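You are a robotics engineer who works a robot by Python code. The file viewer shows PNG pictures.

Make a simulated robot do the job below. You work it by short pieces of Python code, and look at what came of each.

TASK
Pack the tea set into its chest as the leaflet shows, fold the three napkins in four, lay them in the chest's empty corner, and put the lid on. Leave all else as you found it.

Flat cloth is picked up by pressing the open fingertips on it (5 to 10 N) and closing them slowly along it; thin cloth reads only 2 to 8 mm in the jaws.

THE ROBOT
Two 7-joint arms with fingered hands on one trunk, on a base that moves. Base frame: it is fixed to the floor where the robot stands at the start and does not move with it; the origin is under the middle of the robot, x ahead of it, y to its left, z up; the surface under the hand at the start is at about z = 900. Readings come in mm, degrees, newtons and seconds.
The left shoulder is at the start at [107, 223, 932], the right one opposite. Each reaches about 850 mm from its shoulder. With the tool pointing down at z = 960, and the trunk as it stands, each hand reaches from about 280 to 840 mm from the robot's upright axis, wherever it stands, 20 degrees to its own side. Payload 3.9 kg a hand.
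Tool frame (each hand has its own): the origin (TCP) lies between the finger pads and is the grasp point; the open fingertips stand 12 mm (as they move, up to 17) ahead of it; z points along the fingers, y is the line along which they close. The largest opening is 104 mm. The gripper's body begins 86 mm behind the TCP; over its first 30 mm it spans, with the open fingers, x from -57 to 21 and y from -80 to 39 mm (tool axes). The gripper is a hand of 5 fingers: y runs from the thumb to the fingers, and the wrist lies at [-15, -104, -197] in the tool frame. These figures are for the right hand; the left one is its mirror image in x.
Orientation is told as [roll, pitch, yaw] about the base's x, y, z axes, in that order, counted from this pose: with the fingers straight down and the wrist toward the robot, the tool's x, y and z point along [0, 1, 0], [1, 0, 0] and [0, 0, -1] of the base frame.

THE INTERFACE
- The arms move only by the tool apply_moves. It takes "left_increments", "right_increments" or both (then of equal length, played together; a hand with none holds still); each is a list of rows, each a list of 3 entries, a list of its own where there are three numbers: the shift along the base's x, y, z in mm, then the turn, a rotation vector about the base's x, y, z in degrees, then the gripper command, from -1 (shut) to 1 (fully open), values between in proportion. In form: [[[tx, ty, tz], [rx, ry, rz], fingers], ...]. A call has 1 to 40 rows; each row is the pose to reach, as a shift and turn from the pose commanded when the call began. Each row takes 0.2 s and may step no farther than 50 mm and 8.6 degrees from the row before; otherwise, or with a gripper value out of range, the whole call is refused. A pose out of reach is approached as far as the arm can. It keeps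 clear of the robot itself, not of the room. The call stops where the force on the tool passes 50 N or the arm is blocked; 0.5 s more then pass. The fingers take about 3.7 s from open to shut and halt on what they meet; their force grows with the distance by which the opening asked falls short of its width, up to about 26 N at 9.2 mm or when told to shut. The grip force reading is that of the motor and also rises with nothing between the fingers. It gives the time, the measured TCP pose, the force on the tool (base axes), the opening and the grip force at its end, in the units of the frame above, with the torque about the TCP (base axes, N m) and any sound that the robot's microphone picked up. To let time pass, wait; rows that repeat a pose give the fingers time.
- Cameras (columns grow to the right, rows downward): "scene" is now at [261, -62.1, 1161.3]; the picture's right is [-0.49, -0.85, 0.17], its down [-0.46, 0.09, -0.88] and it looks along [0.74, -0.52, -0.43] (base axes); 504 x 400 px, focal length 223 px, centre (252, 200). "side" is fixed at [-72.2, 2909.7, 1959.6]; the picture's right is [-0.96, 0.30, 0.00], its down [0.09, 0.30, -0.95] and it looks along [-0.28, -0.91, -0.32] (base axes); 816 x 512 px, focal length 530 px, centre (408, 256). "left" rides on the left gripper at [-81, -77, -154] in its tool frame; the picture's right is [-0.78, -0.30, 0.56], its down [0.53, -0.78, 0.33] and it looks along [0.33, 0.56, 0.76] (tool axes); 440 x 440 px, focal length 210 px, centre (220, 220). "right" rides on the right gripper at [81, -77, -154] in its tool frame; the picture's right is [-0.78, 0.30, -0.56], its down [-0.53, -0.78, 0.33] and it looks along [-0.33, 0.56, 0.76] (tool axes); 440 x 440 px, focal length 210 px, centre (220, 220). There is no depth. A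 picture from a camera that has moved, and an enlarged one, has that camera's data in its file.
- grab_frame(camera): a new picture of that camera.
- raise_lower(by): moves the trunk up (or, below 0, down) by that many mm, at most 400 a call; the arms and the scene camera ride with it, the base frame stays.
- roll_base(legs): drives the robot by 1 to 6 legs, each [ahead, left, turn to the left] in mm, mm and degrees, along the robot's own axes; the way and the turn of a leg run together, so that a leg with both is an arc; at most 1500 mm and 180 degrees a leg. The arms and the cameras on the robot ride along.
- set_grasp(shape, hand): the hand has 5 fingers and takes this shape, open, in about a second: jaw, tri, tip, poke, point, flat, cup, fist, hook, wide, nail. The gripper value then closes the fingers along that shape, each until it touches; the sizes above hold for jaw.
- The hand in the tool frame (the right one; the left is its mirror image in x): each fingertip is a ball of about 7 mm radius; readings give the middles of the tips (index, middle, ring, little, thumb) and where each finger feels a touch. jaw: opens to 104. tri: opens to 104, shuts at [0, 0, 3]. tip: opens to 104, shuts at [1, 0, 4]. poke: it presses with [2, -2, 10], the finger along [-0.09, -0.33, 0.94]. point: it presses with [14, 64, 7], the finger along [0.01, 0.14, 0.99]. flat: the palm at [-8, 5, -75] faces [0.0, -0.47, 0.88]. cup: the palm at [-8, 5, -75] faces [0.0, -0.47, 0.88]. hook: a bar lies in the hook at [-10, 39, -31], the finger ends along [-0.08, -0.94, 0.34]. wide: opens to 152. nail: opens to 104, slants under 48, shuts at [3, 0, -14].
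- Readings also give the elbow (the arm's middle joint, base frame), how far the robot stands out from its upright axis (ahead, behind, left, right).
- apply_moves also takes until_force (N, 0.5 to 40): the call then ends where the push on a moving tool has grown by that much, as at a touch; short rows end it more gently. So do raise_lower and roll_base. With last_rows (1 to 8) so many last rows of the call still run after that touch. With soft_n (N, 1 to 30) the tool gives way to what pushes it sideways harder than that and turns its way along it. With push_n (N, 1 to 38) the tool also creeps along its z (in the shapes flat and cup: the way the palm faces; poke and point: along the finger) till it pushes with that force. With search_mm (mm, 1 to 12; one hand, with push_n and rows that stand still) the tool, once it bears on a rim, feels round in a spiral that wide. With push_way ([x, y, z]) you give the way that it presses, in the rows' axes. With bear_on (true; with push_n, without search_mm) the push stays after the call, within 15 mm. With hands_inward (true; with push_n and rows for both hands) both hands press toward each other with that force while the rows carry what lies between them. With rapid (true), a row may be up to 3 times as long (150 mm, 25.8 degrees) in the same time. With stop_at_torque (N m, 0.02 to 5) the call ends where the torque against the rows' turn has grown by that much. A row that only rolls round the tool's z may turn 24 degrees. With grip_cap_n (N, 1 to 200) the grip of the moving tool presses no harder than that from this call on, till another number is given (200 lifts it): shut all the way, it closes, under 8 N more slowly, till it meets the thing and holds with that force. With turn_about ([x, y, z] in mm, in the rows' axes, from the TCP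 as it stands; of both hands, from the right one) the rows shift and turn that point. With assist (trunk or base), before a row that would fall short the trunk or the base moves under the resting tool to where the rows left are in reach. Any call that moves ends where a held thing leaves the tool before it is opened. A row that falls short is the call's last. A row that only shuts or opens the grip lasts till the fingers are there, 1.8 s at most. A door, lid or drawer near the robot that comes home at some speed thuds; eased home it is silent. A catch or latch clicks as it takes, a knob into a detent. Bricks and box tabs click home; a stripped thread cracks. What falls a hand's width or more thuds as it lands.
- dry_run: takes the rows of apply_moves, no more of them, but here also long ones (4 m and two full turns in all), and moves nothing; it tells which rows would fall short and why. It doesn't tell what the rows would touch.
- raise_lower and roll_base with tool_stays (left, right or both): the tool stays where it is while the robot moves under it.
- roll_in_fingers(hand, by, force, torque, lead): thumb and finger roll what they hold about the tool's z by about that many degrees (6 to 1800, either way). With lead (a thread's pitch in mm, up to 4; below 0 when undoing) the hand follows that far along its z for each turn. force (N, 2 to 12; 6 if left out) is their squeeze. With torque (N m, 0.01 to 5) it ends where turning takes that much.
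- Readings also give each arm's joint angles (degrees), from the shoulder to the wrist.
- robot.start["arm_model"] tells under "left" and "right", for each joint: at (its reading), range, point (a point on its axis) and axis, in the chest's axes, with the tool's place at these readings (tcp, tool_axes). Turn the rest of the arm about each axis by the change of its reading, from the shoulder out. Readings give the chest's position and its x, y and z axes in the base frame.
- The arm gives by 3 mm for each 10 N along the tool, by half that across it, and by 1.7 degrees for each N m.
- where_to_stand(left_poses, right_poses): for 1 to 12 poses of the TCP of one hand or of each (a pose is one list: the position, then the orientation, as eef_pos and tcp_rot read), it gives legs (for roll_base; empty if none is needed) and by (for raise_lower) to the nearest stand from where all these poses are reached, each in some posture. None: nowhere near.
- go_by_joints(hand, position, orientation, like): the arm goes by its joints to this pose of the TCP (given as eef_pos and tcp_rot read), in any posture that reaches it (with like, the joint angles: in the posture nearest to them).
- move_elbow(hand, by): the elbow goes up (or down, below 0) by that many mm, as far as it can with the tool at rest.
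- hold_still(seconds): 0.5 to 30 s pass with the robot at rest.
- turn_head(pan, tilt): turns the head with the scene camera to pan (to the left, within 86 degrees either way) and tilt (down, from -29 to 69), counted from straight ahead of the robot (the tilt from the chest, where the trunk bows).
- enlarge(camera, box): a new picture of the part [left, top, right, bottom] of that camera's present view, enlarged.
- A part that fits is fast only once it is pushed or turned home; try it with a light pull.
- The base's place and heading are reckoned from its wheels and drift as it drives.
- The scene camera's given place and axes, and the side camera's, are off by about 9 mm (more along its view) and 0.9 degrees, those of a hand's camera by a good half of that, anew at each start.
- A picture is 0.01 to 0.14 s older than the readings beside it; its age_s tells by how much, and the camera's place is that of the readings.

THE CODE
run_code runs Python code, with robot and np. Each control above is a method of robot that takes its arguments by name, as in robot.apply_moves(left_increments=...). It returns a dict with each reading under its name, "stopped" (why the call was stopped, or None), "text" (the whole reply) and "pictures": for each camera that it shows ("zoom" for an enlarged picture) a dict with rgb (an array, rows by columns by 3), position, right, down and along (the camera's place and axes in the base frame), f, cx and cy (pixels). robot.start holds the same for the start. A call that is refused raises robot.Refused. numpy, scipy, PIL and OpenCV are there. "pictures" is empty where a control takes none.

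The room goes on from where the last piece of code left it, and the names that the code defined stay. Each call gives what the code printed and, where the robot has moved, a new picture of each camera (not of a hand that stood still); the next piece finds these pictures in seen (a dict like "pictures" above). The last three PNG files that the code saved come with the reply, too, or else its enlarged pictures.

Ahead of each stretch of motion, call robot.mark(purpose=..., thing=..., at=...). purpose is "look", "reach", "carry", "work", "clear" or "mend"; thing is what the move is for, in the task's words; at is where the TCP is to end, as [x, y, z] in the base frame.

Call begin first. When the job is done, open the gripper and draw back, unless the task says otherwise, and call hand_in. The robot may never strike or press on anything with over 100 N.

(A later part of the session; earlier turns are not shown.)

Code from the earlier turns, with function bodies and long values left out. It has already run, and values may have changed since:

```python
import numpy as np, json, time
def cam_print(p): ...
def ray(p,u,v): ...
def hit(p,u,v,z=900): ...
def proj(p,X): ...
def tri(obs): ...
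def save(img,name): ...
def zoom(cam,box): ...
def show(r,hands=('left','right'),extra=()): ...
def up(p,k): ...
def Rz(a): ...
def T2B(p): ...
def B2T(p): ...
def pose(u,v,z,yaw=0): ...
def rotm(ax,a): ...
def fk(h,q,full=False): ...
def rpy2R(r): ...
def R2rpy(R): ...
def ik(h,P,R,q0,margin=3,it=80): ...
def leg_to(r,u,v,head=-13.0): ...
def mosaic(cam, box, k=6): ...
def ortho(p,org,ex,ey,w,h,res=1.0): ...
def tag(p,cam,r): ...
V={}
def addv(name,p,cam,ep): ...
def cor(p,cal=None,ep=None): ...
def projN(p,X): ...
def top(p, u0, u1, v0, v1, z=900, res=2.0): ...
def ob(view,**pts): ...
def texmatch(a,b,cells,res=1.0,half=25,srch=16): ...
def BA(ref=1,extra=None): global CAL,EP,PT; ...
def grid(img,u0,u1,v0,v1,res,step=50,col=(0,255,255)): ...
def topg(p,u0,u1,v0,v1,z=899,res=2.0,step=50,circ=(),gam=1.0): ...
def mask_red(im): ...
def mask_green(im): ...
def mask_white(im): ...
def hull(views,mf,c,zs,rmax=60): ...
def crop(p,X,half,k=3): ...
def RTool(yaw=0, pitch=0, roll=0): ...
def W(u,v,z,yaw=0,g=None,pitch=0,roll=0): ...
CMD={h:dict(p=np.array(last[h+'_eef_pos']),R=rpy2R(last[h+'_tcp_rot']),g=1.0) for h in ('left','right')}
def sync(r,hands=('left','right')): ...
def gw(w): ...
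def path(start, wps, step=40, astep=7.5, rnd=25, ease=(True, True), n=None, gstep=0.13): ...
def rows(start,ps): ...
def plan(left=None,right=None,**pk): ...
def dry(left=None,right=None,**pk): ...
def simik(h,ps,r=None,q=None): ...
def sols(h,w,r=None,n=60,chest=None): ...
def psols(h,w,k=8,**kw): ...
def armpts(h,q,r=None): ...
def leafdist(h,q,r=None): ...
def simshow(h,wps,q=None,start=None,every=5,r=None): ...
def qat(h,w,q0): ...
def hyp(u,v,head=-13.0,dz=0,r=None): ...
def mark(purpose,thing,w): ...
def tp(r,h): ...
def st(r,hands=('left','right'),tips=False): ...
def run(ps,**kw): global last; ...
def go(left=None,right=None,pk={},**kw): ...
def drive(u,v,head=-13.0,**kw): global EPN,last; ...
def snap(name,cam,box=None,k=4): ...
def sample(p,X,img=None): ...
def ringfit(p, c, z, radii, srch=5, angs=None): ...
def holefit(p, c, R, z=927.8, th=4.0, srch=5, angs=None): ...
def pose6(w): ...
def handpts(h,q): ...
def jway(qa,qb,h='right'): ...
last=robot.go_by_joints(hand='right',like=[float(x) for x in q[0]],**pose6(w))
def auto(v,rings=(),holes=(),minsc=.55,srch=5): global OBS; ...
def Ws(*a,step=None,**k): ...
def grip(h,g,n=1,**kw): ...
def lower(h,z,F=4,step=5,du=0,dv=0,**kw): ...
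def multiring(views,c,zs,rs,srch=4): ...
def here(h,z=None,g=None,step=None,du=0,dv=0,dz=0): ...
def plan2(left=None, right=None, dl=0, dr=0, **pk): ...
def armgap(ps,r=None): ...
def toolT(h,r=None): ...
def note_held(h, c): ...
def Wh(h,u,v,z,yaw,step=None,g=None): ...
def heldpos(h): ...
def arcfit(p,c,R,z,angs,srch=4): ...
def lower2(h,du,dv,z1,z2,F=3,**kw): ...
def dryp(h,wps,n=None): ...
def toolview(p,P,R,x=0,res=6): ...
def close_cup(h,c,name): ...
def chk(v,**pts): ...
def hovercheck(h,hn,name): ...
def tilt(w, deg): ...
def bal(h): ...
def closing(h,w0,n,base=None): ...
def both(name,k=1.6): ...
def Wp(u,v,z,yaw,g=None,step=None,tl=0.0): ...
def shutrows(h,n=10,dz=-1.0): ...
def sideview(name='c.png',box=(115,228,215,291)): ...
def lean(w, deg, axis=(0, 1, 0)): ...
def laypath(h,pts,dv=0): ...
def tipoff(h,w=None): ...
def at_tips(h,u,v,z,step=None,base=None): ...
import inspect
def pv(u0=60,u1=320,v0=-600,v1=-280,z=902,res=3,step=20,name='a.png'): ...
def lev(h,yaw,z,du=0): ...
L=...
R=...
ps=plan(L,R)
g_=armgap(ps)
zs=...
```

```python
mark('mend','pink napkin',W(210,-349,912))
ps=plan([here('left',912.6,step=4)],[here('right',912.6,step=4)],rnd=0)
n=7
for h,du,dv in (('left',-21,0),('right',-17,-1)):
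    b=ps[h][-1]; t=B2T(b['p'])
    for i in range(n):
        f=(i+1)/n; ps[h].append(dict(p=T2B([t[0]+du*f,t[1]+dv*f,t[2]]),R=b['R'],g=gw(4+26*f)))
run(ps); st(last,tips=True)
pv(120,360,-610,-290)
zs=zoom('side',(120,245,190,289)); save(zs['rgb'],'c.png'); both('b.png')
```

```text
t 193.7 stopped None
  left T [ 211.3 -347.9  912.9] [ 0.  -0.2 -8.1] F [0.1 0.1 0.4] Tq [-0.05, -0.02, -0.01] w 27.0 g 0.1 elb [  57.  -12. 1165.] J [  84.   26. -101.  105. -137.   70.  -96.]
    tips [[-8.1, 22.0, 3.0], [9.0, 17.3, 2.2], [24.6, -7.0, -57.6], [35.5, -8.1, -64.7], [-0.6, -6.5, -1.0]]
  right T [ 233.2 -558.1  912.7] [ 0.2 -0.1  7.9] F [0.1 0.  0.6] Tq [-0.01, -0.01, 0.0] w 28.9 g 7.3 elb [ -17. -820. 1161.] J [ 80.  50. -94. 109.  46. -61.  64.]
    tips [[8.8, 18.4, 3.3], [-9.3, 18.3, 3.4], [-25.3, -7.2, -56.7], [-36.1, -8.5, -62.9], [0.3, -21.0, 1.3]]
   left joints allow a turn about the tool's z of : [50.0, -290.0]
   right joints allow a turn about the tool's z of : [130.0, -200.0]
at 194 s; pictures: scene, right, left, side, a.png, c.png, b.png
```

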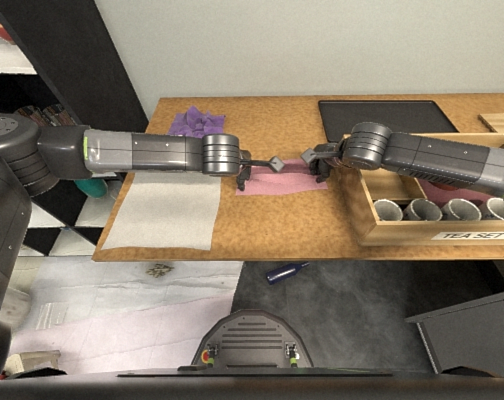

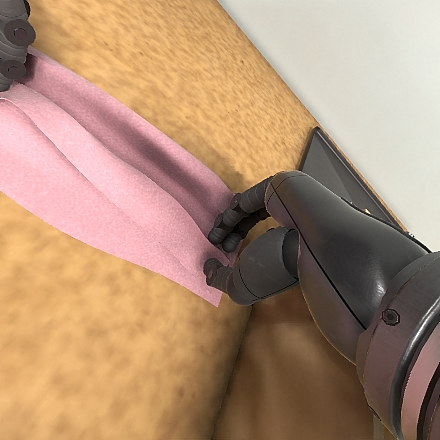

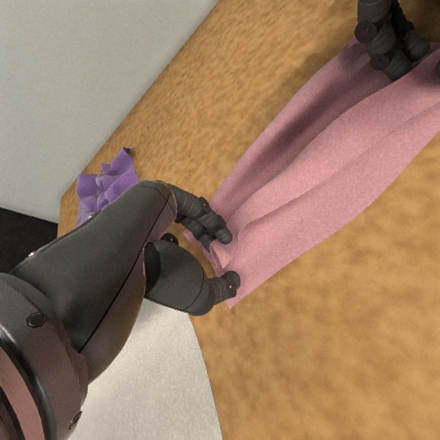

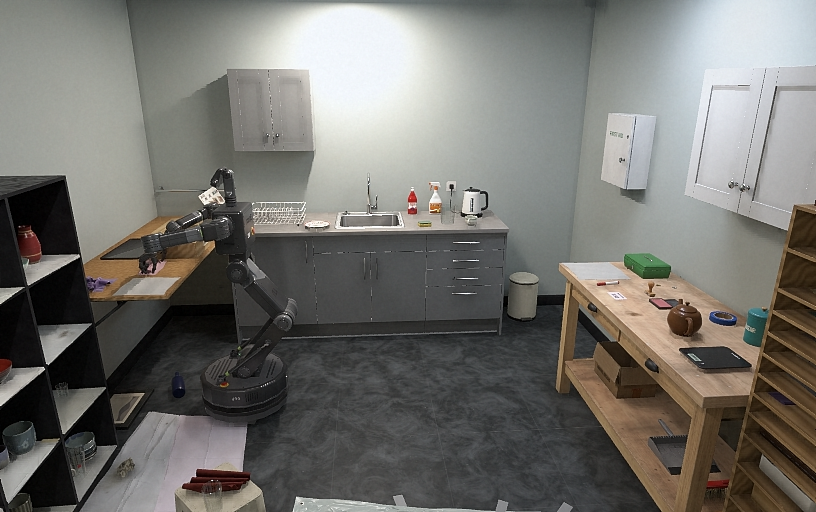

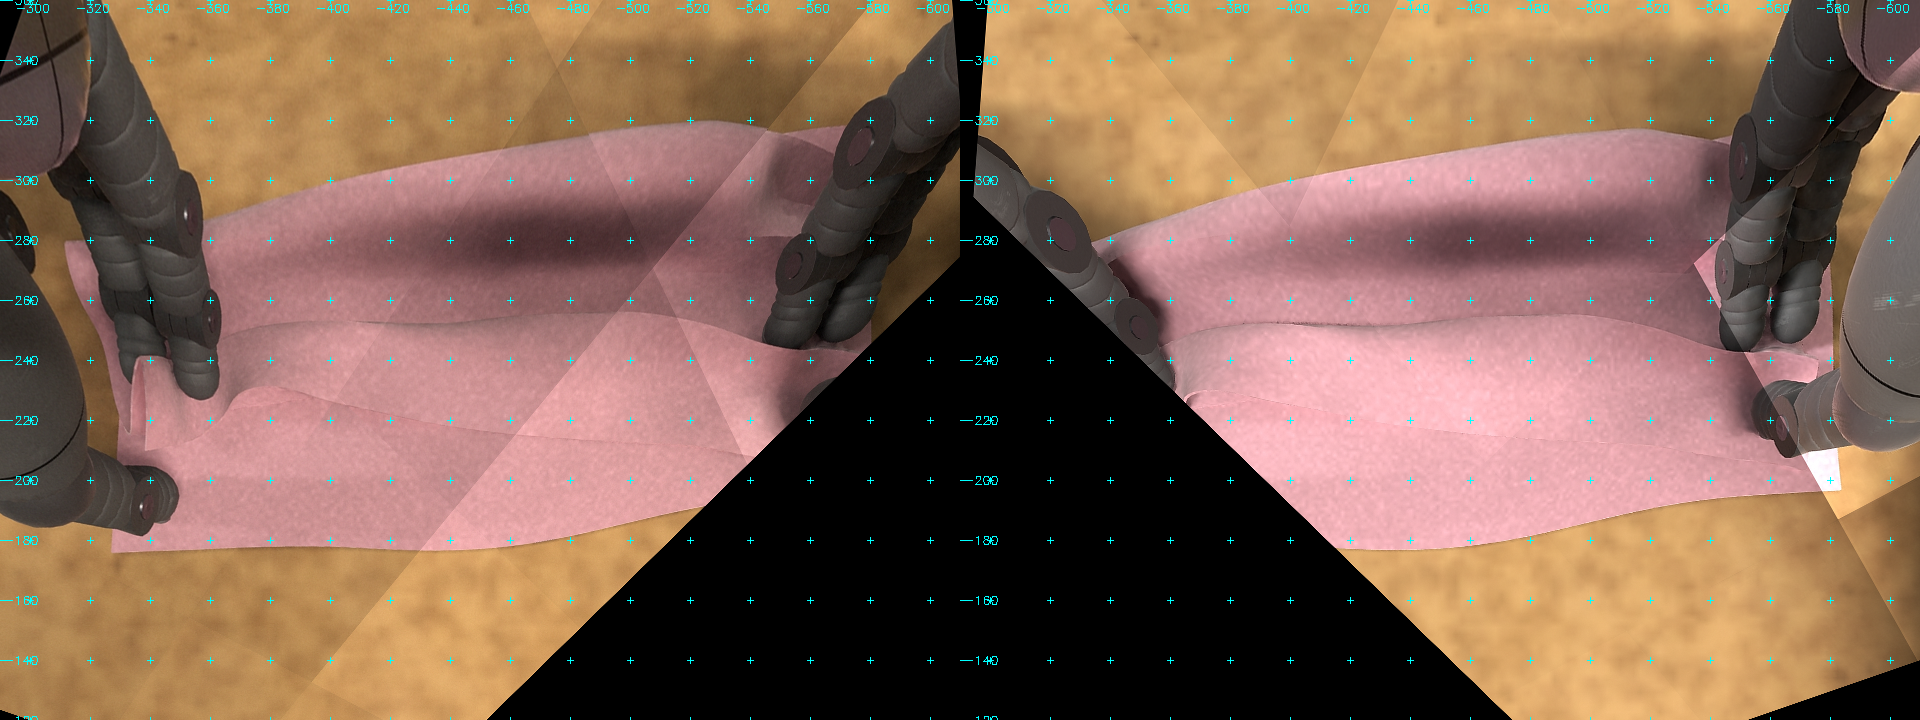

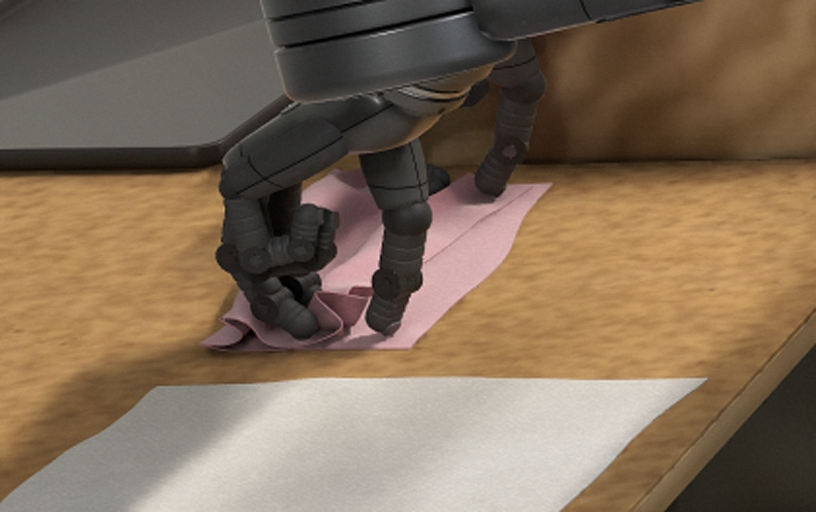

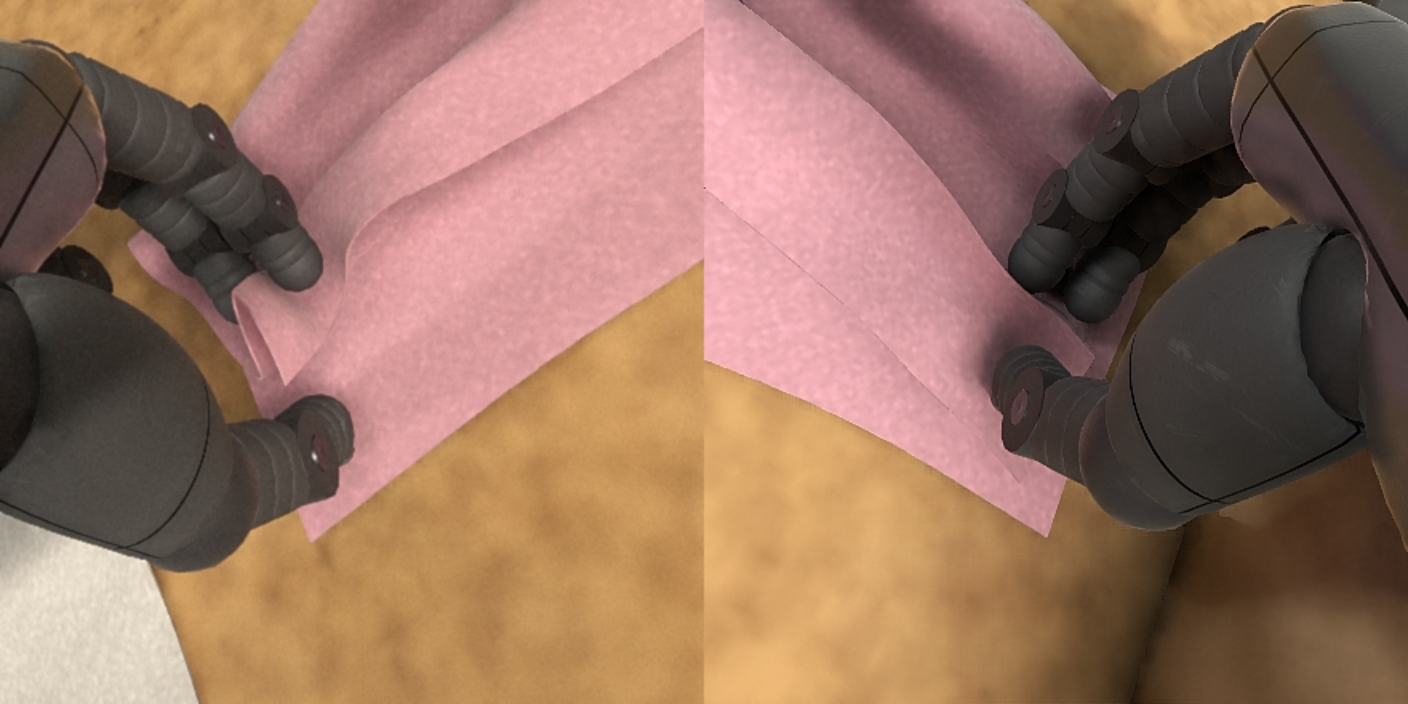

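```python
mark('mend','pink napkin',W(257,-381,914))
L=[here('left',930,step=10,du=1),Ws(240,-366,941,-8,step=16),tilt(Ws(257,-381,930,-8,step=12),0.7),tilt(Ws(257,-381,914,-8,step=7),0.7)]
R=[here('right',935,step=14,du=2),Ws(262,-556,985,25,step=30),Ws(290,-570,1010,96,step=30)]
ps=plan2(L,R,dl=1); print(len(ps['left'])); g_=armgap(ps); simshow('right',ps['right']) if False else None
print(dryp('right',R))
```

```text
15
arm gap 29 {'left': 'err 0.3 leaf 809', 'right': 'err 0.3 leaf 462'}
(14, 'every row is in reach')
at 194 s; pictures: scene, side
```

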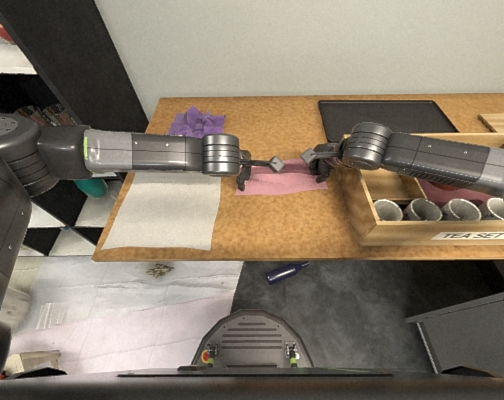

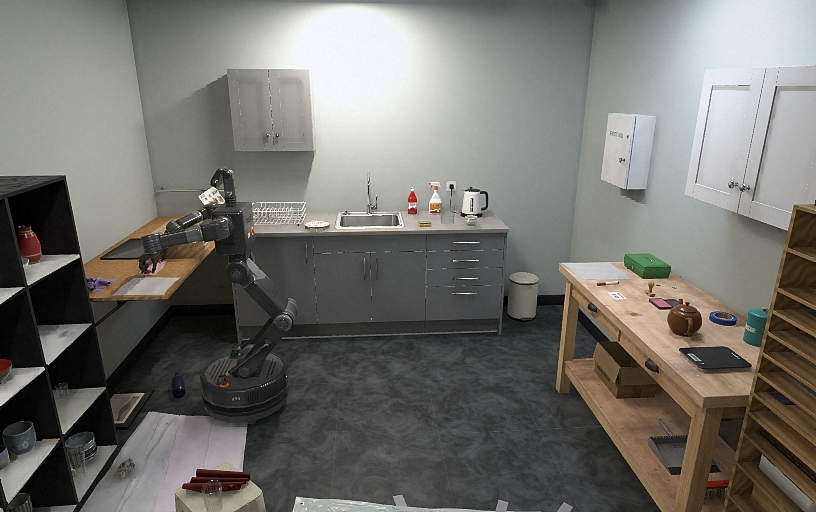

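```python
run(ps); st(last,tips=True)
def pv2(u0,u1,v0,v1,z=902,res=3,step=20,name='a.png',cams=('left','right')):
    ims=[]
    for c in cams:
        snap('p'+c[0],c,None,3 if c!='scene' else 3); ims.append(topg(V['p'+c[0]],u0,u1,v0,v1,z,res,step))
    save(np.hstack(ims),name)
pv2(140,350,-610,-290)
zs=zoom('side',(120,245,190,289)); save(zs['rgb'],'c.png')
```

```text
t 197.9 stopped None
  left T [ 256.9 -380.1  913.9] [ 0.   0.8 -8.1] F [-0.2  0.4  0.4] Tq [-0.05, 0.0, -0.01] w 28.9 g 0.1 elb [  71.  -53. 1166.] J [  84.   18.  -99.   91. -132.   66. -103.]
    tips [[-9.1, 21.4, 3.2], [9.4, 21.9, 4.0], [25.2, -7.0, -54.7], [36.9, -8.7, -62.4], [1.5, -23.2, 3.1]]
  right T [ 289.6 -570.6 1009.4] [-0.3 -0.2 95.6] F [-0.2  0.3 -0.1] Tq [-0.04, -0.02, -0.01] w 30.1 g 0.0 elb [  41. -751. 1189.] J [ 87.  34. -82.  57. 119. -83. -74.]
    tips [[8.9, 21.9, 4.3], [-9.4, 22.5, 3.8], [-25.1, -6.8, -54.8], [-35.8, -8.0, -61.6], [0.2, -24.3, 3.0]]
   left joints allow a turn about the tool's z of : [50.0, -110.0]
   right joints allow a turn about the tool's z of : [250.0, -50.0]
at 198 s; pictures: scene, right, left, side, a.png, c.png
```

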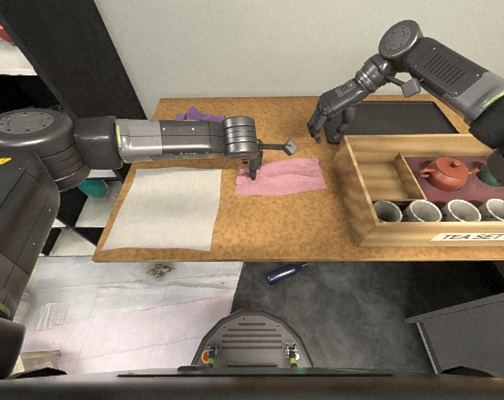

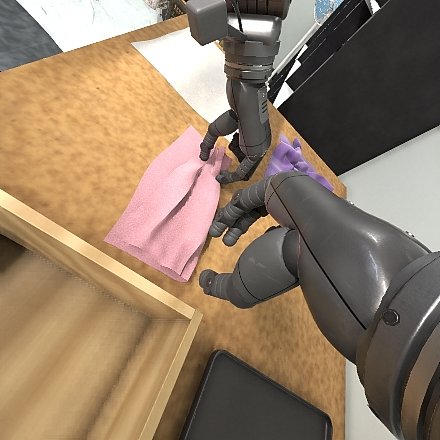

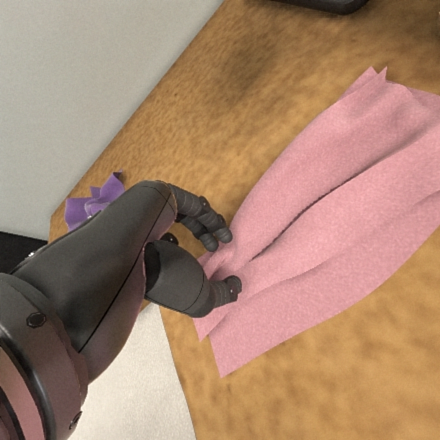

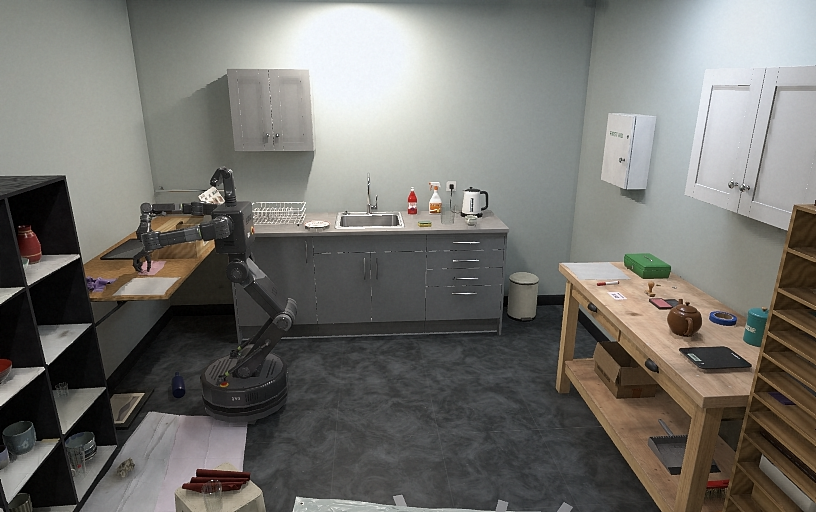

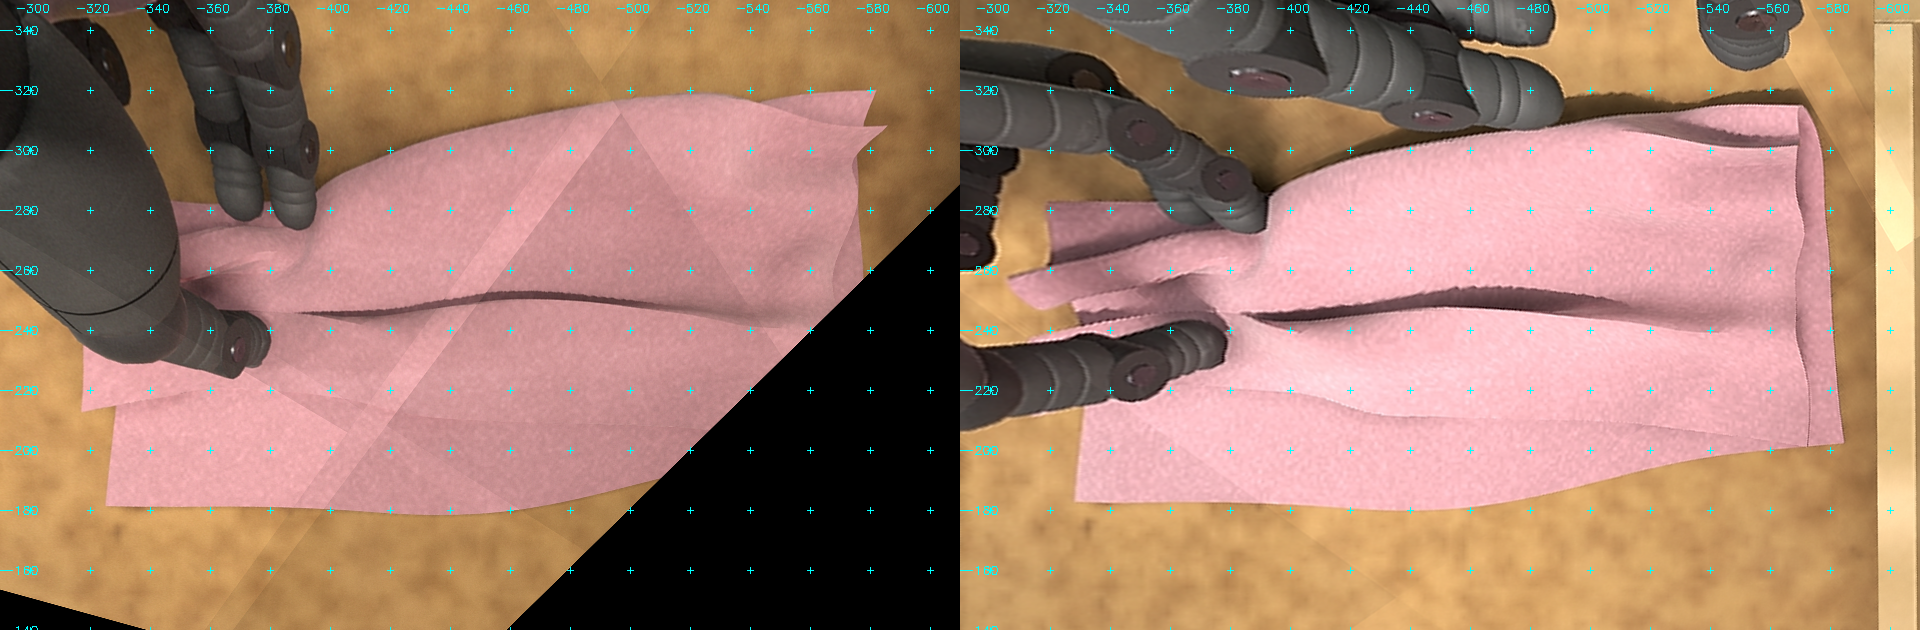

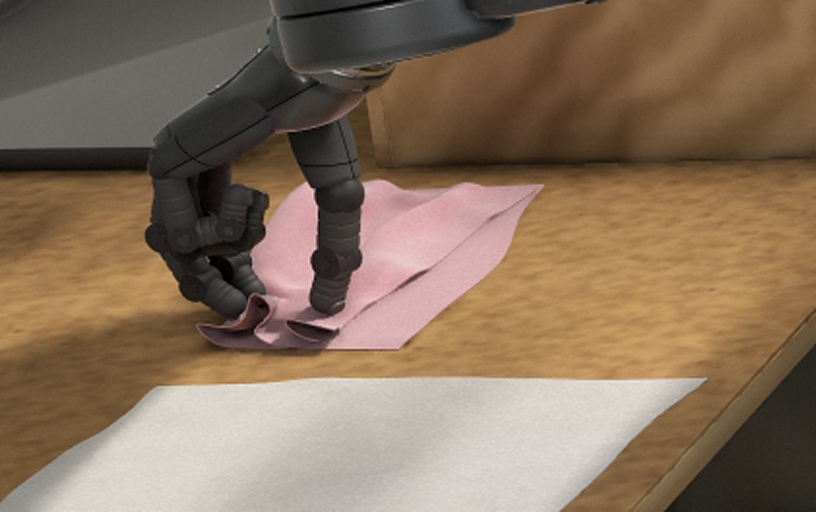

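```python
mark('mend','pink napkin',W(247,-379,912))
h='left'; b=CMD[h]; t=B2T(b['p']); ps=[dict(b)]*4; n=11
for i in range(n):
    f=(i+1)/n; ps.append(dict(p=T2B([t[0]-10*f,t[1]+1.4*f,t[2]]),R=b['R'],g=gw(30+52*f)))
run({h:ps},push_n=6); st(last,['left'],tips=True)
pv2(140,350,-610,-290)
zs=zoom('side',(120,245,190,289)); save(zs['rgb'],'c.png')
```

```text
t 201.9 stopped None
  left T [ 248.8 -380.   912. ] [-0.   0.2 -8.1] F [0.  0.4 6.6] Tq [-0.1, -0.13, -0.01] w 83.3 g 8.1 elb [  70.  -51. 1165.] J [  84.   18. -100.   93. -134.   67. -101.]
    tips [[-8.9, 47.2, 4.2], [9.3, 45.9, 2.5], [24.9, -6.5, -57.4], [36.5, -7.5, -62.9], [0.3, -47.1, 3.8]]
   left joints allow a turn about the tool's z of : [50.0, -110.0]
at 202 s; pictures: scene, left, side, a.png, c.png
```

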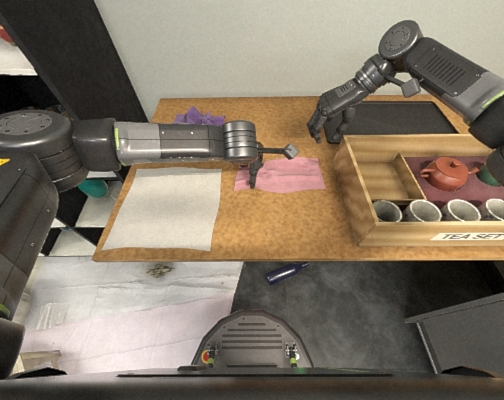

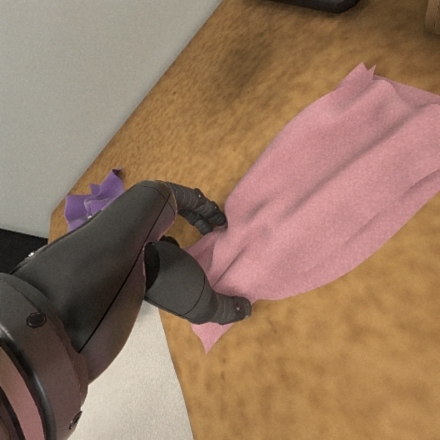

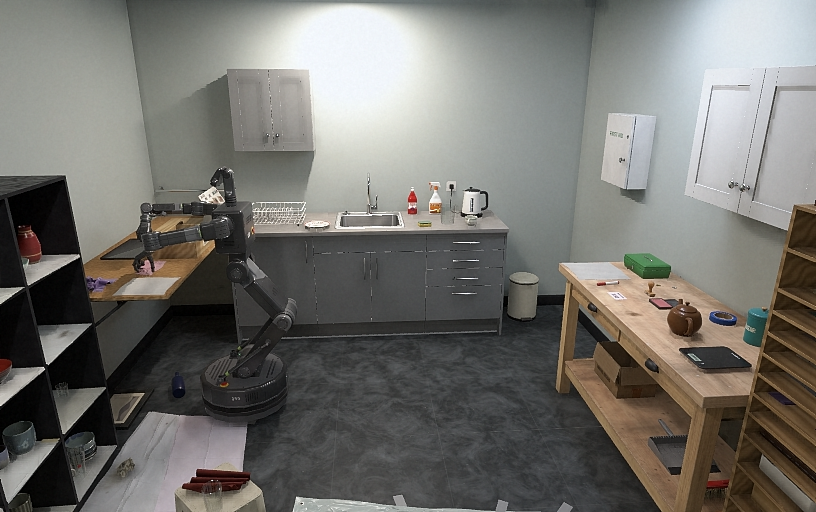

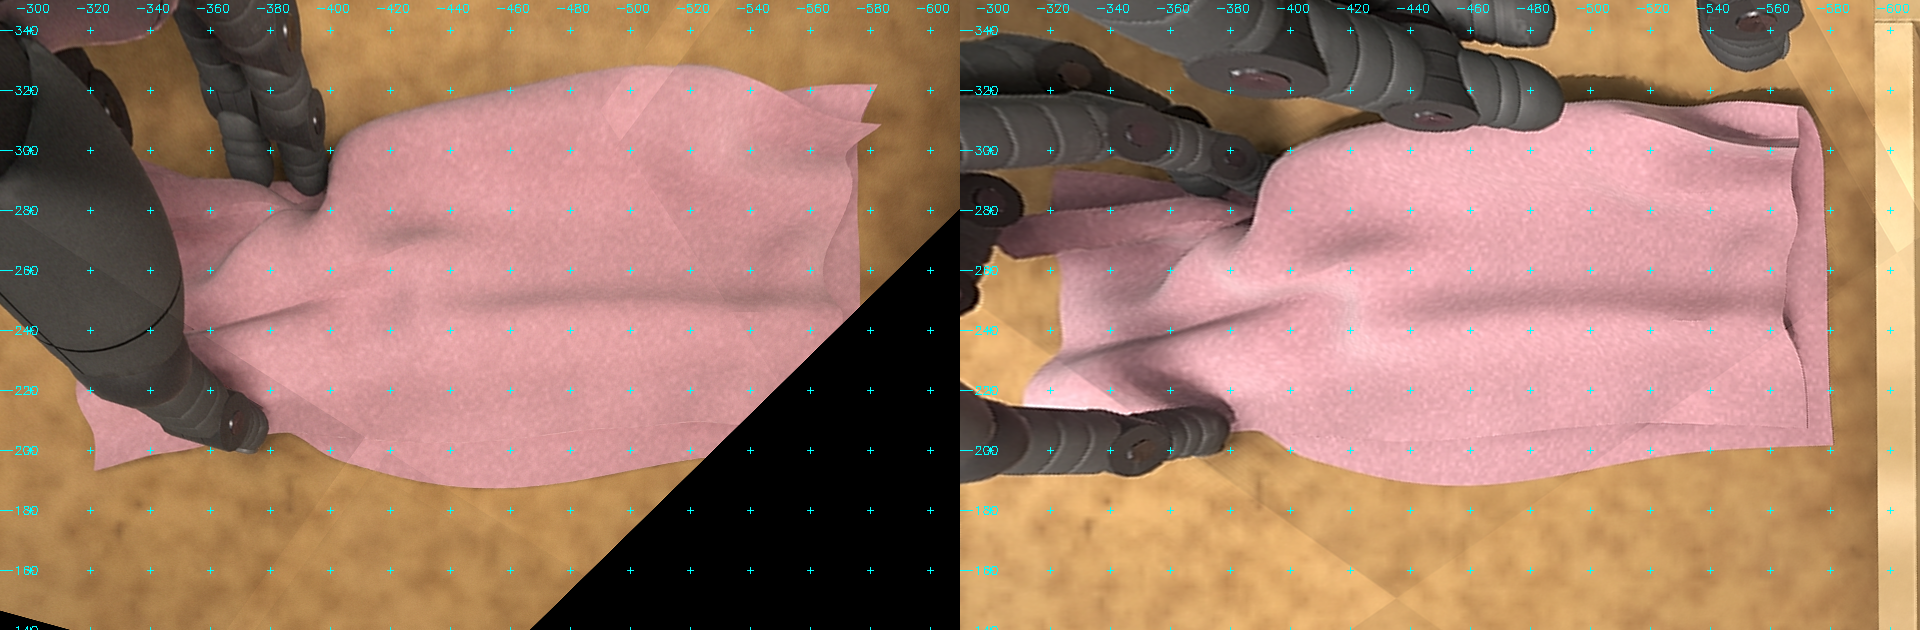

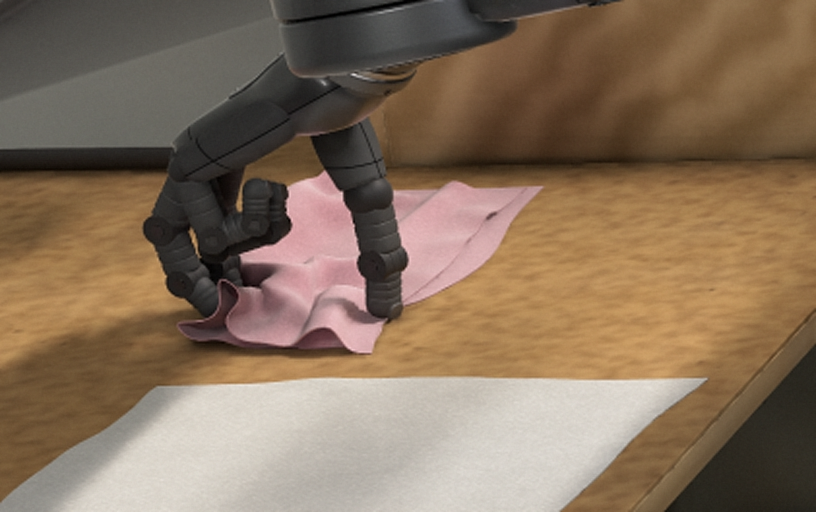

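```python
def P2(h,u,v,z,g=None,step=None,dyaw=2,rl=None,tl=1.5):
    # hands in a row along u: left is the near one, right the far one
    w=Ws(u,v,z,(-90 if h=='left' else 90)+dyaw,g=g,step=step)
    w=tilt(w,tl); return lean(w,(-4 if h=='left' else 2) if rl is None else rl)
L=[here('left',935,step=12),Ws(222,-400,960,-45,g=gw(50),step=25),P2('left',206,-451,945,g=gw(36),step=25),P2('left',206,-451,915.5,step=10)]
R=[P2('right',299,-480,975,g=gw(36),step=25),P2('right',297,-448,945,step=20),P2('right',297,-448,915.5,step=10)]
ps=plan2(L,R,dr=8); print(len(ps['left'])); g_=armgap(ps)
r=robot.dry_run(**{h+'_increments':rows(CMD[h],ps[h]) for h in ps}); print(r['text'][:900])
for h in ps: print(h,np.round(simik(h,ps[h])[-1][0]))
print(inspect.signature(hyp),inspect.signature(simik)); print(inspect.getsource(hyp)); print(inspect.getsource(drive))
```

```text
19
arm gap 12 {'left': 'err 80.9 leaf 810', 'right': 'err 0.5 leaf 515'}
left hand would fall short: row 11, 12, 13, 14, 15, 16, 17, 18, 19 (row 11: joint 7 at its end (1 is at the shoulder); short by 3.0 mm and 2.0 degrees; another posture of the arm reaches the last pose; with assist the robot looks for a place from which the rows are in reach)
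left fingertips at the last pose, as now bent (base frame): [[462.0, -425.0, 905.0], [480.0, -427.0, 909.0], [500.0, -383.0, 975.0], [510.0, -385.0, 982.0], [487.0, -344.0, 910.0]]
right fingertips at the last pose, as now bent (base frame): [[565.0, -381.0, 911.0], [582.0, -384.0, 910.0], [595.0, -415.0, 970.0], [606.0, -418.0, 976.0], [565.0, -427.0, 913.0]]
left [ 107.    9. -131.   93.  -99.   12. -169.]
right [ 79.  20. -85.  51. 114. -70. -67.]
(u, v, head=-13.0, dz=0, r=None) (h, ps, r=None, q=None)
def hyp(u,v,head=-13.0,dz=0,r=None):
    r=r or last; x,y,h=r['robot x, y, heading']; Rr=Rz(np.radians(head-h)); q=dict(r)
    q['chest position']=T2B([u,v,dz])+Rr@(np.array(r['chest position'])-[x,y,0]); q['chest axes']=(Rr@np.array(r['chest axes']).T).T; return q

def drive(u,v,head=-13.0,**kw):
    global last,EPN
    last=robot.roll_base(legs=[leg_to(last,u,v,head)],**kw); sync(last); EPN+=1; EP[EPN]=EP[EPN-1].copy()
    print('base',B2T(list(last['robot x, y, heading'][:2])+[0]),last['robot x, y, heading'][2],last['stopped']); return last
at 202 s; pictures: scene, side
```

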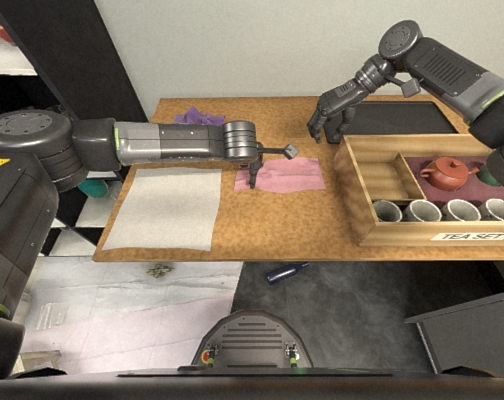

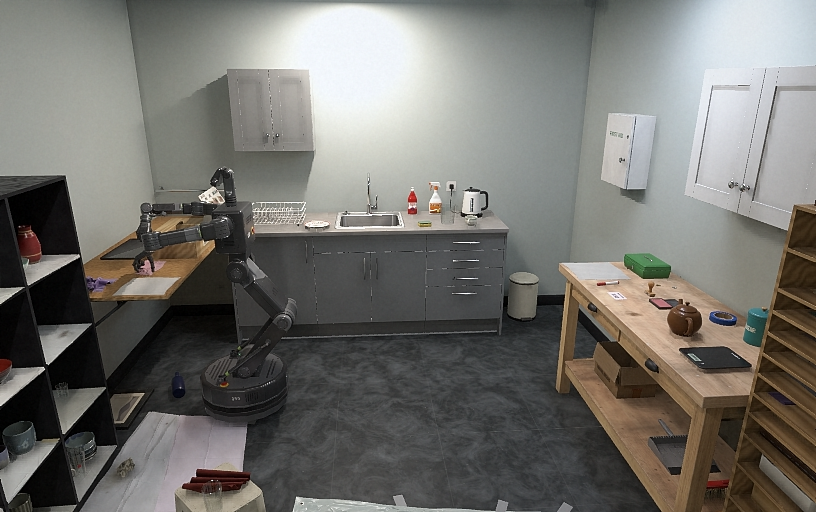

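```python
am=robot.start['arm_model']; print(np.round(am['left']['range']).tolist()); print(np.round(am['right']['range']).tolist())
def seq(h,uc,vc,uk):
    return [P2(h,uc,vc,945),P2(h,uc,vc,912),P2(h,uc,vc-30,1060),P2(h,uk,-600,1160),P2(h,uk,-650,1160),P2(h,uk,-650,1040),P2(h,uk,-720,975),P2(h,uk,-770,945)]
def test(u,v,head=-13,dz=0,qL=None,verbose=False):
    r=hyp(u,v,head,dz); out={}
    for h,uc,uk in (('left',206,165),('right',297,256)):
        s=dict(CMD[h]); d=T2B([u,v,0])-np.r_[last['robot x, y, heading'][:2],0]; s['p']=s['p']+d
        wps=[dict(w,g=0) for w in seq(h,uc,-450,uk)]
        ps=path(s,wps,rnd=0,step=30); o=simik(h,ps,r,q=qL if h=='left' and qL is not None else None)
        Q=np.array([x[0] for x in o])[12:]; out[h]=(round(max(x[1] for x in o[12:]),1),np.round(Q[:,[3,4,5,6]].min(0)).astype(int).tolist(),np.round(Q[:,[3,4,5,6]].max(0)).astype(int).tolist())
    return out
for u in (-230,-190,-160):
    for v in (-440,-500,-560):
        print(u,v,test(u,v))
q0=np.array(last['left_joint angles']); qf=q0.copy(); qf[4]+=180; qf[5]*=-1; qf[6]+=180
print('flipped')
for u,v in ((-259,-560),(-220,-540),(-190,-500)): print(u,v,test(u,v,qL=qf))
```

```text
[[-66.0, 170.0], [-23.0, 147.0], [-147.0, 147.0], [2.0, 144.0], [-164.0, 164.0], [-115.0, 115.0], [-172.0, 172.0]]
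[[-66.0, 170.0], [-23.0, 147.0], [-147.0, 147.0], [2.0, 144.0], [-164.0, 164.0], [-115.0, 115.0], [-172.0, 172.0]]
-230 -440 {'left': (61.7, [71, -161, -43, -104], [100, -158, -9, -63]), 'right': (0.5, [60, 116, -91, -82], [76, 122, -75, -50])}
-230 -500 {'left': (51.7, [75, -161, -40, -114], [105, -159, -11, -68]), 'right': (0.0, [54, 114, -88, -74], [78, 122, -70, -45])}
-230 -560 {'left': (101.0, [86, -111, 8, -169], [121, -86, 71, -169]), 'right': (0.0, [38, 112, -84, -66], [78, 120, -66, -42])}
-190 -440 {'left': (59.0, [78, -161, -38, -103], [108, -155, -4, -63]), 'right': (0.0, [74, 114, -89, -78], [88, 123, -71, -43])}
-190 -500 {'left': (76.9, [79, -102, 5, -169], [121, -86, 74, -169]), 'right': (0.0, [68, 110, -85, -69], [90, 122, -64, -39])}
-190 -560 {'left': (86.1, [90, -111, 3, -169], [127, -84, 84, -169]), 'right': (0.1, [56, 108, -81, -61], [90, 120, -59, -35])}
-160 -440 {'left': (49.5, [72, -100, 1, -169], [118, -84, 68, -169]), 'right': (0.0, [84, 113, -88, -75], [96, 124, -68, -39])}
-160 -500 {'left': (63.6, [82, -102, 6, -169], [125, -90, 82, -169]), 'right': (0.0, [78, 108, -83, -67], [98, 122, -61, -34])}
-160 -560 {'left': (73.9, [94, -111, 13, -169], [131, -85, 77, -168]), 'right': (0.0, [66, 105, -79, -58], [98, 120, -56, -30])}
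flipped
-259 -560 {'left': (0.0, [71, 102, -63, -50], [93, 118, -42, -18]), 'right': (2.6, [7, 115, -87, -72], [69, 120, -73, -47])}
-220 -540 {'left': (0.0, [77, 99, -59, -41], [102, 117, -38, -7]), 'right': (0.0, [49, 111, -84, -67], [81, 121, -65, -41])}
-190 -500 {'left': (0.0, [75, 97, -55, -29], [108, 115, -36, 1]), 'right': (0.0, [68, 110, -85, -69], [90, 122, -64, -39])}
at 202 s; pictures: none, as the robot has not moved
```

```python
def capsules(h,q,r=None):
    s,e,w,t,c=armpts(h,q,r)
    P_=np.vstack([np.linspace(s,e,6),np.linspace(e,w,7),np.linspace(w,t,6),np.linspace(w,c,3),handpts(h,q)]); R_=np.r_[[55]*6,np.linspace(55,45,7),np.linspace(45,15,6),[22]*3,[12,12,14,25,15,22,35]]
    return P_,R_
def jpath(h,qa,qb,qo=None,show=False):
    o='right' if h=='left' else 'left'; PO,RO=capsules(o,np.array(last[o+'_joint angles']) if qo is None else qo); gap=1e9; zmin=1e9; dev=0; vmax=-1e9
    a=armpts(h,qa)[3]; b=armpts(h,qb)[3]
    for t in np.linspace(0,1,31):
        q=qa+(qb-qa)*t; P_,R_=capsules(h,q); gap=min(gap,(np.linalg.norm(P_[:,None]-PO[None],axis=2)-R_[:,None]-RO[None]).min()); zmin=min(zmin,(P_[13:,2]-R_[13:]).min())
        p=armpts(h,q)[3]; s=np.clip((p-a)@(b-a)/((b-a)@(b-a)+1e-9),0,1); dev=max(dev,np.linalg.norm(p-a-s*(b-a)))
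        if show and round(t*30)%3==0: print(np.round(p),np.round(armpts(h,q)[4]))
    return dict(gap=round(gap),zmin=round(zmin),dev=round(dev))
def solve(h,w,q):
    return simik(h,[dict(w,g=0)]*6,q=np.array(q,float))[-1]
for S in (Ws(240,-380,960,-8),Ws(200,-300,980,-8),Ws(150,-250,980,-8)):
    qa=simik('left',path(CMD['left'],[S]))[-1][0]
    for E in (P2('left',206,-451,960),P2('left',206,-400,980),P2('left',180,-330,990)):
        qb,e,_=solve('left',E,[85,20,-98,95,110,-55,-30])
        print(np.round(B2T(S['p'])),np.round(B2T(E['p'])),np.round(qa),np.round(qb),round(e,1),jpath('left',qa,qb))
```

```text
[ 240. -380.  960.] [ 206. -451.  960.] [  89.   19.  -97.   98. -129.   72. -101.] [ 89.  15. -97.  82. 102. -48. -28.] 0.4 {'gap': -22, 'zmin': 920, 'dev': 226}
[ 240. -380.  960.] [ 206. -400.  980.] [  89.   19.  -97.   98. -129.   72. -101.] [ 90.  23. -95.  87. 104. -51. -31.] 0.5 {'gap': -1, 'zmin': 922, 'dev': 235}
[ 240. -380.  960.] [ 180. -330.  990.] [  89.   19.  -97.   98. -129.   72. -101.] [ 92.  36. -95.  99. 105. -52. -33.] 0.0 {'gap': 22, 'zmin': 923, 'dev': 247}
[ 200. -300.  980.] [ 206. -451.  960.] [  91.   35.  -97.  114. -129.   73. -101.] [ 89.  15. -97.  82. 102. -48. -28.] 0.4 {'gap': -19, 'zmin': 937, 'dev': 217}
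[ 200. -300.  980.] [ 206. -400.  980.] [  91.   35.  -97.  114. -129.   73. -101.] [ 90.  23. -95.  87. 104. -51. -31.] 0.5 {'gap': 5, 'zmin': 940, 'dev': 223}
[ 200. -300.  980.] [ 180. -330.  990.] [  91.   35.  -97.  114. -129.   73. -101.] [ 92.  36. -95.  99. 105. -52. -33.] 0.0 {'gap': 46, 'zmin': 941, 'dev': 239}
[ 150. -250.  980.] [ 206. -451.  960.] [  92.   46.  -99.  128. -131.   74.  -99.] [ 89.  15. -97.  82. 102. -48. -28.] 0.4 {'gap': -31, 'zmin': 935, 'dev': 205}
[ 150. -250.  980.] [ 206. -400.  980.] [  92.   46.  -99.  128. -131.   74.  -99.] [ 90.  23. -95.  87. 104. -51. -31.] 0.5 {'gap': 12, 'zmin': 937, 'dev': 209}
[ 150. -250.  980.] [ 180. -330.  990.] [  92.   46.  -99.  128. -131.   74.  -99.] [ 92.  36. -95.  99. 105. -52. -33.] 0.0 {'gap': 60, 'zmin': 938, 'dev': 222}
at 202 s; pictures: none, as the robot has not moved
```

```python
best=[]
for Sv,Sz,Sl in ((-350,965,0),(-340,975,15),(-330,985,25),(-360,975,25)):
    S=lean(Ws(235,Sv,Sz,-8),Sl,axis=(-1,0,0))
    qa=simik('left',path(CMD['left'],[S]))[-1][0]
    for Eu,Ev,Ez,El in ((190,-340,1000,0),(180,-350,1010,15),(170,-360,1020,25),(190,-380,1000,25)):
        E=lean(P2('left',Eu,Ev,Ez),El,axis=(-1,0,0))
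        qb,e,_=solve('left',E,[88,25,-96,95,105,-50,-30])
        print((Sv,Sz,Sl),(Eu,Ev,Ez,El),np.round(qa[4:]),np.round(qb[4:]),round(e,1),jpath('left',qa,qb))
```

```text
(-350, 965, 0) (190, -340, 1000, 0) [-129.   72. -102.] [106. -53. -33.] 0.1 {'gap': 35, 'zmin': 930, 'dev': 243}
(-350, 965, 0) (180, -350, 1010, 15) [-129.   72. -102.] [113. -45. -42.] 0.0 {'gap': 45, 'zmin': 927, 'dev': 220}
(-350, 965, 0) (170, -360, 1020, 25) [-129.   72. -102.] [119. -40. -49.] 0.3 {'gap': 51, 'zmin': 924, 'dev': 203}
(-350, 965, 0) (190, -380, 1000, 25) [-129.   72. -102.] [119. -39. -51.] 0.1 {'gap': 30, 'zmin': 922, 'dev': 205}
(-340, 975, 15) (190, -340, 1000, 0) [-130.   59.  -99.] [106. -53. -33.] 0.1 {'gap': 47, 'zmin': 955, 'dev': 231}
(-340, 975, 15) (180, -350, 1010, 15) [-130.   59.  -99.] [113. -45. -42.] 0.0 {'gap': 59, 'zmin': 953, 'dev': 208}
(-340, 975, 15) (170, -360, 1020, 25) [-130.   59.  -99.] [119. -40. -49.] 0.3 {'gap': 66, 'zmin': 950, 'dev': 192}
(-340, 975, 15) (190, -380, 1000, 25) [-130.   59.  -99.] [119. -39. -51.] 0.1 {'gap': 48, 'zmin': 949, 'dev': 194}
(-330, 985, 25) (190, -340, 1000, 0) [-129.   49.  -99.] [106. -53. -33.] 0.1 {'gap': 52, 'zmin': 967, 'dev': 224}
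(-330, 985, 25) (180, -350, 1010, 15) [-129.   49.  -99.] [113. -45. -42.] 0.0 {'gap': 64, 'zmin': 967, 'dev': 204}
(-330, 985, 25) (170, -360, 1020, 25) [-129.   49.  -99.] [119. -40. -49.] 0.3 {'gap': 71, 'zmin': 967, 'dev': 189}
(-330, 985, 25) (190, -380, 1000, 25) [-129.   49.  -99.] [119. -39. -51.] 0.1 {'gap': 57, 'zmin': 958, 'dev': 191}
(-360, 975, 25) (190, -340, 1000, 0) [-133.   50.  -95.] [106. -53. -33.] 0.1 {'gap': 39, 'zmin': 957, 'dev': 222}
(-360, 975, 25) (180, -350, 1010, 15) [-133.   50.  -95.] [113. -45. -42.] 0.0 {'gap': 52, 'zmin': 957, 'dev': 202}
(-360, 975, 25) (170, -360, 1020, 25) [-133.   50.  -95.] [119. -40. -49.] 0.3 {'gap': 60, 'zmin': 957, 'dev': 186}
(-360, 975, 25) (190, -380, 1000, 25) [-133.   50.  -95.] [119. -39. -51.] 0.1 {'gap': 43, 'zmin': 956, 'dev': 187}
at 202 s; pictures: none, as the robot has not moved
```

```python
mark('reach','pink napkin',W(206,-451,916))
S=lean(Ws(235,-338,980,-8,g=gw(50),step=22),20,axis=(-1,0,0))
go([here('left',938,step=12),S]); 
E=lean(P2('left',182,-370,1008),25,axis=(-1,0,0))
qb,e,_=solve('left',E,[88,25,-96,95,115,-40,-45]); print(np.round(qb),e,jpath('left',np.array(last['left_joint angles']),qb))
try:
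    last=robot.go_by_joints(hand='left',like=[float(x) for x in qb],**pose6(E)); sync(last,['left']); st(last)
except robot.Refused as ex: print('refused',ex)
pv2(140,350,-610,-290)
zs=zoom('side',(120,245,190,289)); save(zs['rgb'],'c.png')
```

```text
[ 80.  41. -87.  98. 124. -37. -53.] 0.01496927344597294 {'gap': 56, 'zmin': 955, 'dev': 184}
t 211.3 stopped None
  left T [ 181.7 -370.2 1008.2] [  3.1 -23.4 -87.6] F [-0.4  0.4  0.2] Tq [-0.01, -0.02, 0.04] w 49.7 g 0.1 elb [   9.   63. 1144.] J [ 77.  41. -82.  98. 120. -40. -52.]
  right T [ 289.3 -570.7 1009.5] [-0.3 -0.2 95.6] F [-0.2 -0.  -0.1] Tq [0.02, -0.02, -0.01] w 30.1 g 0.0 elb [  41. -751. 1188.] J [ 87.  34. -82.  57. 119. -83. -74.]
at 211 s; pictures: scene, left, side, a.png, c.png
```

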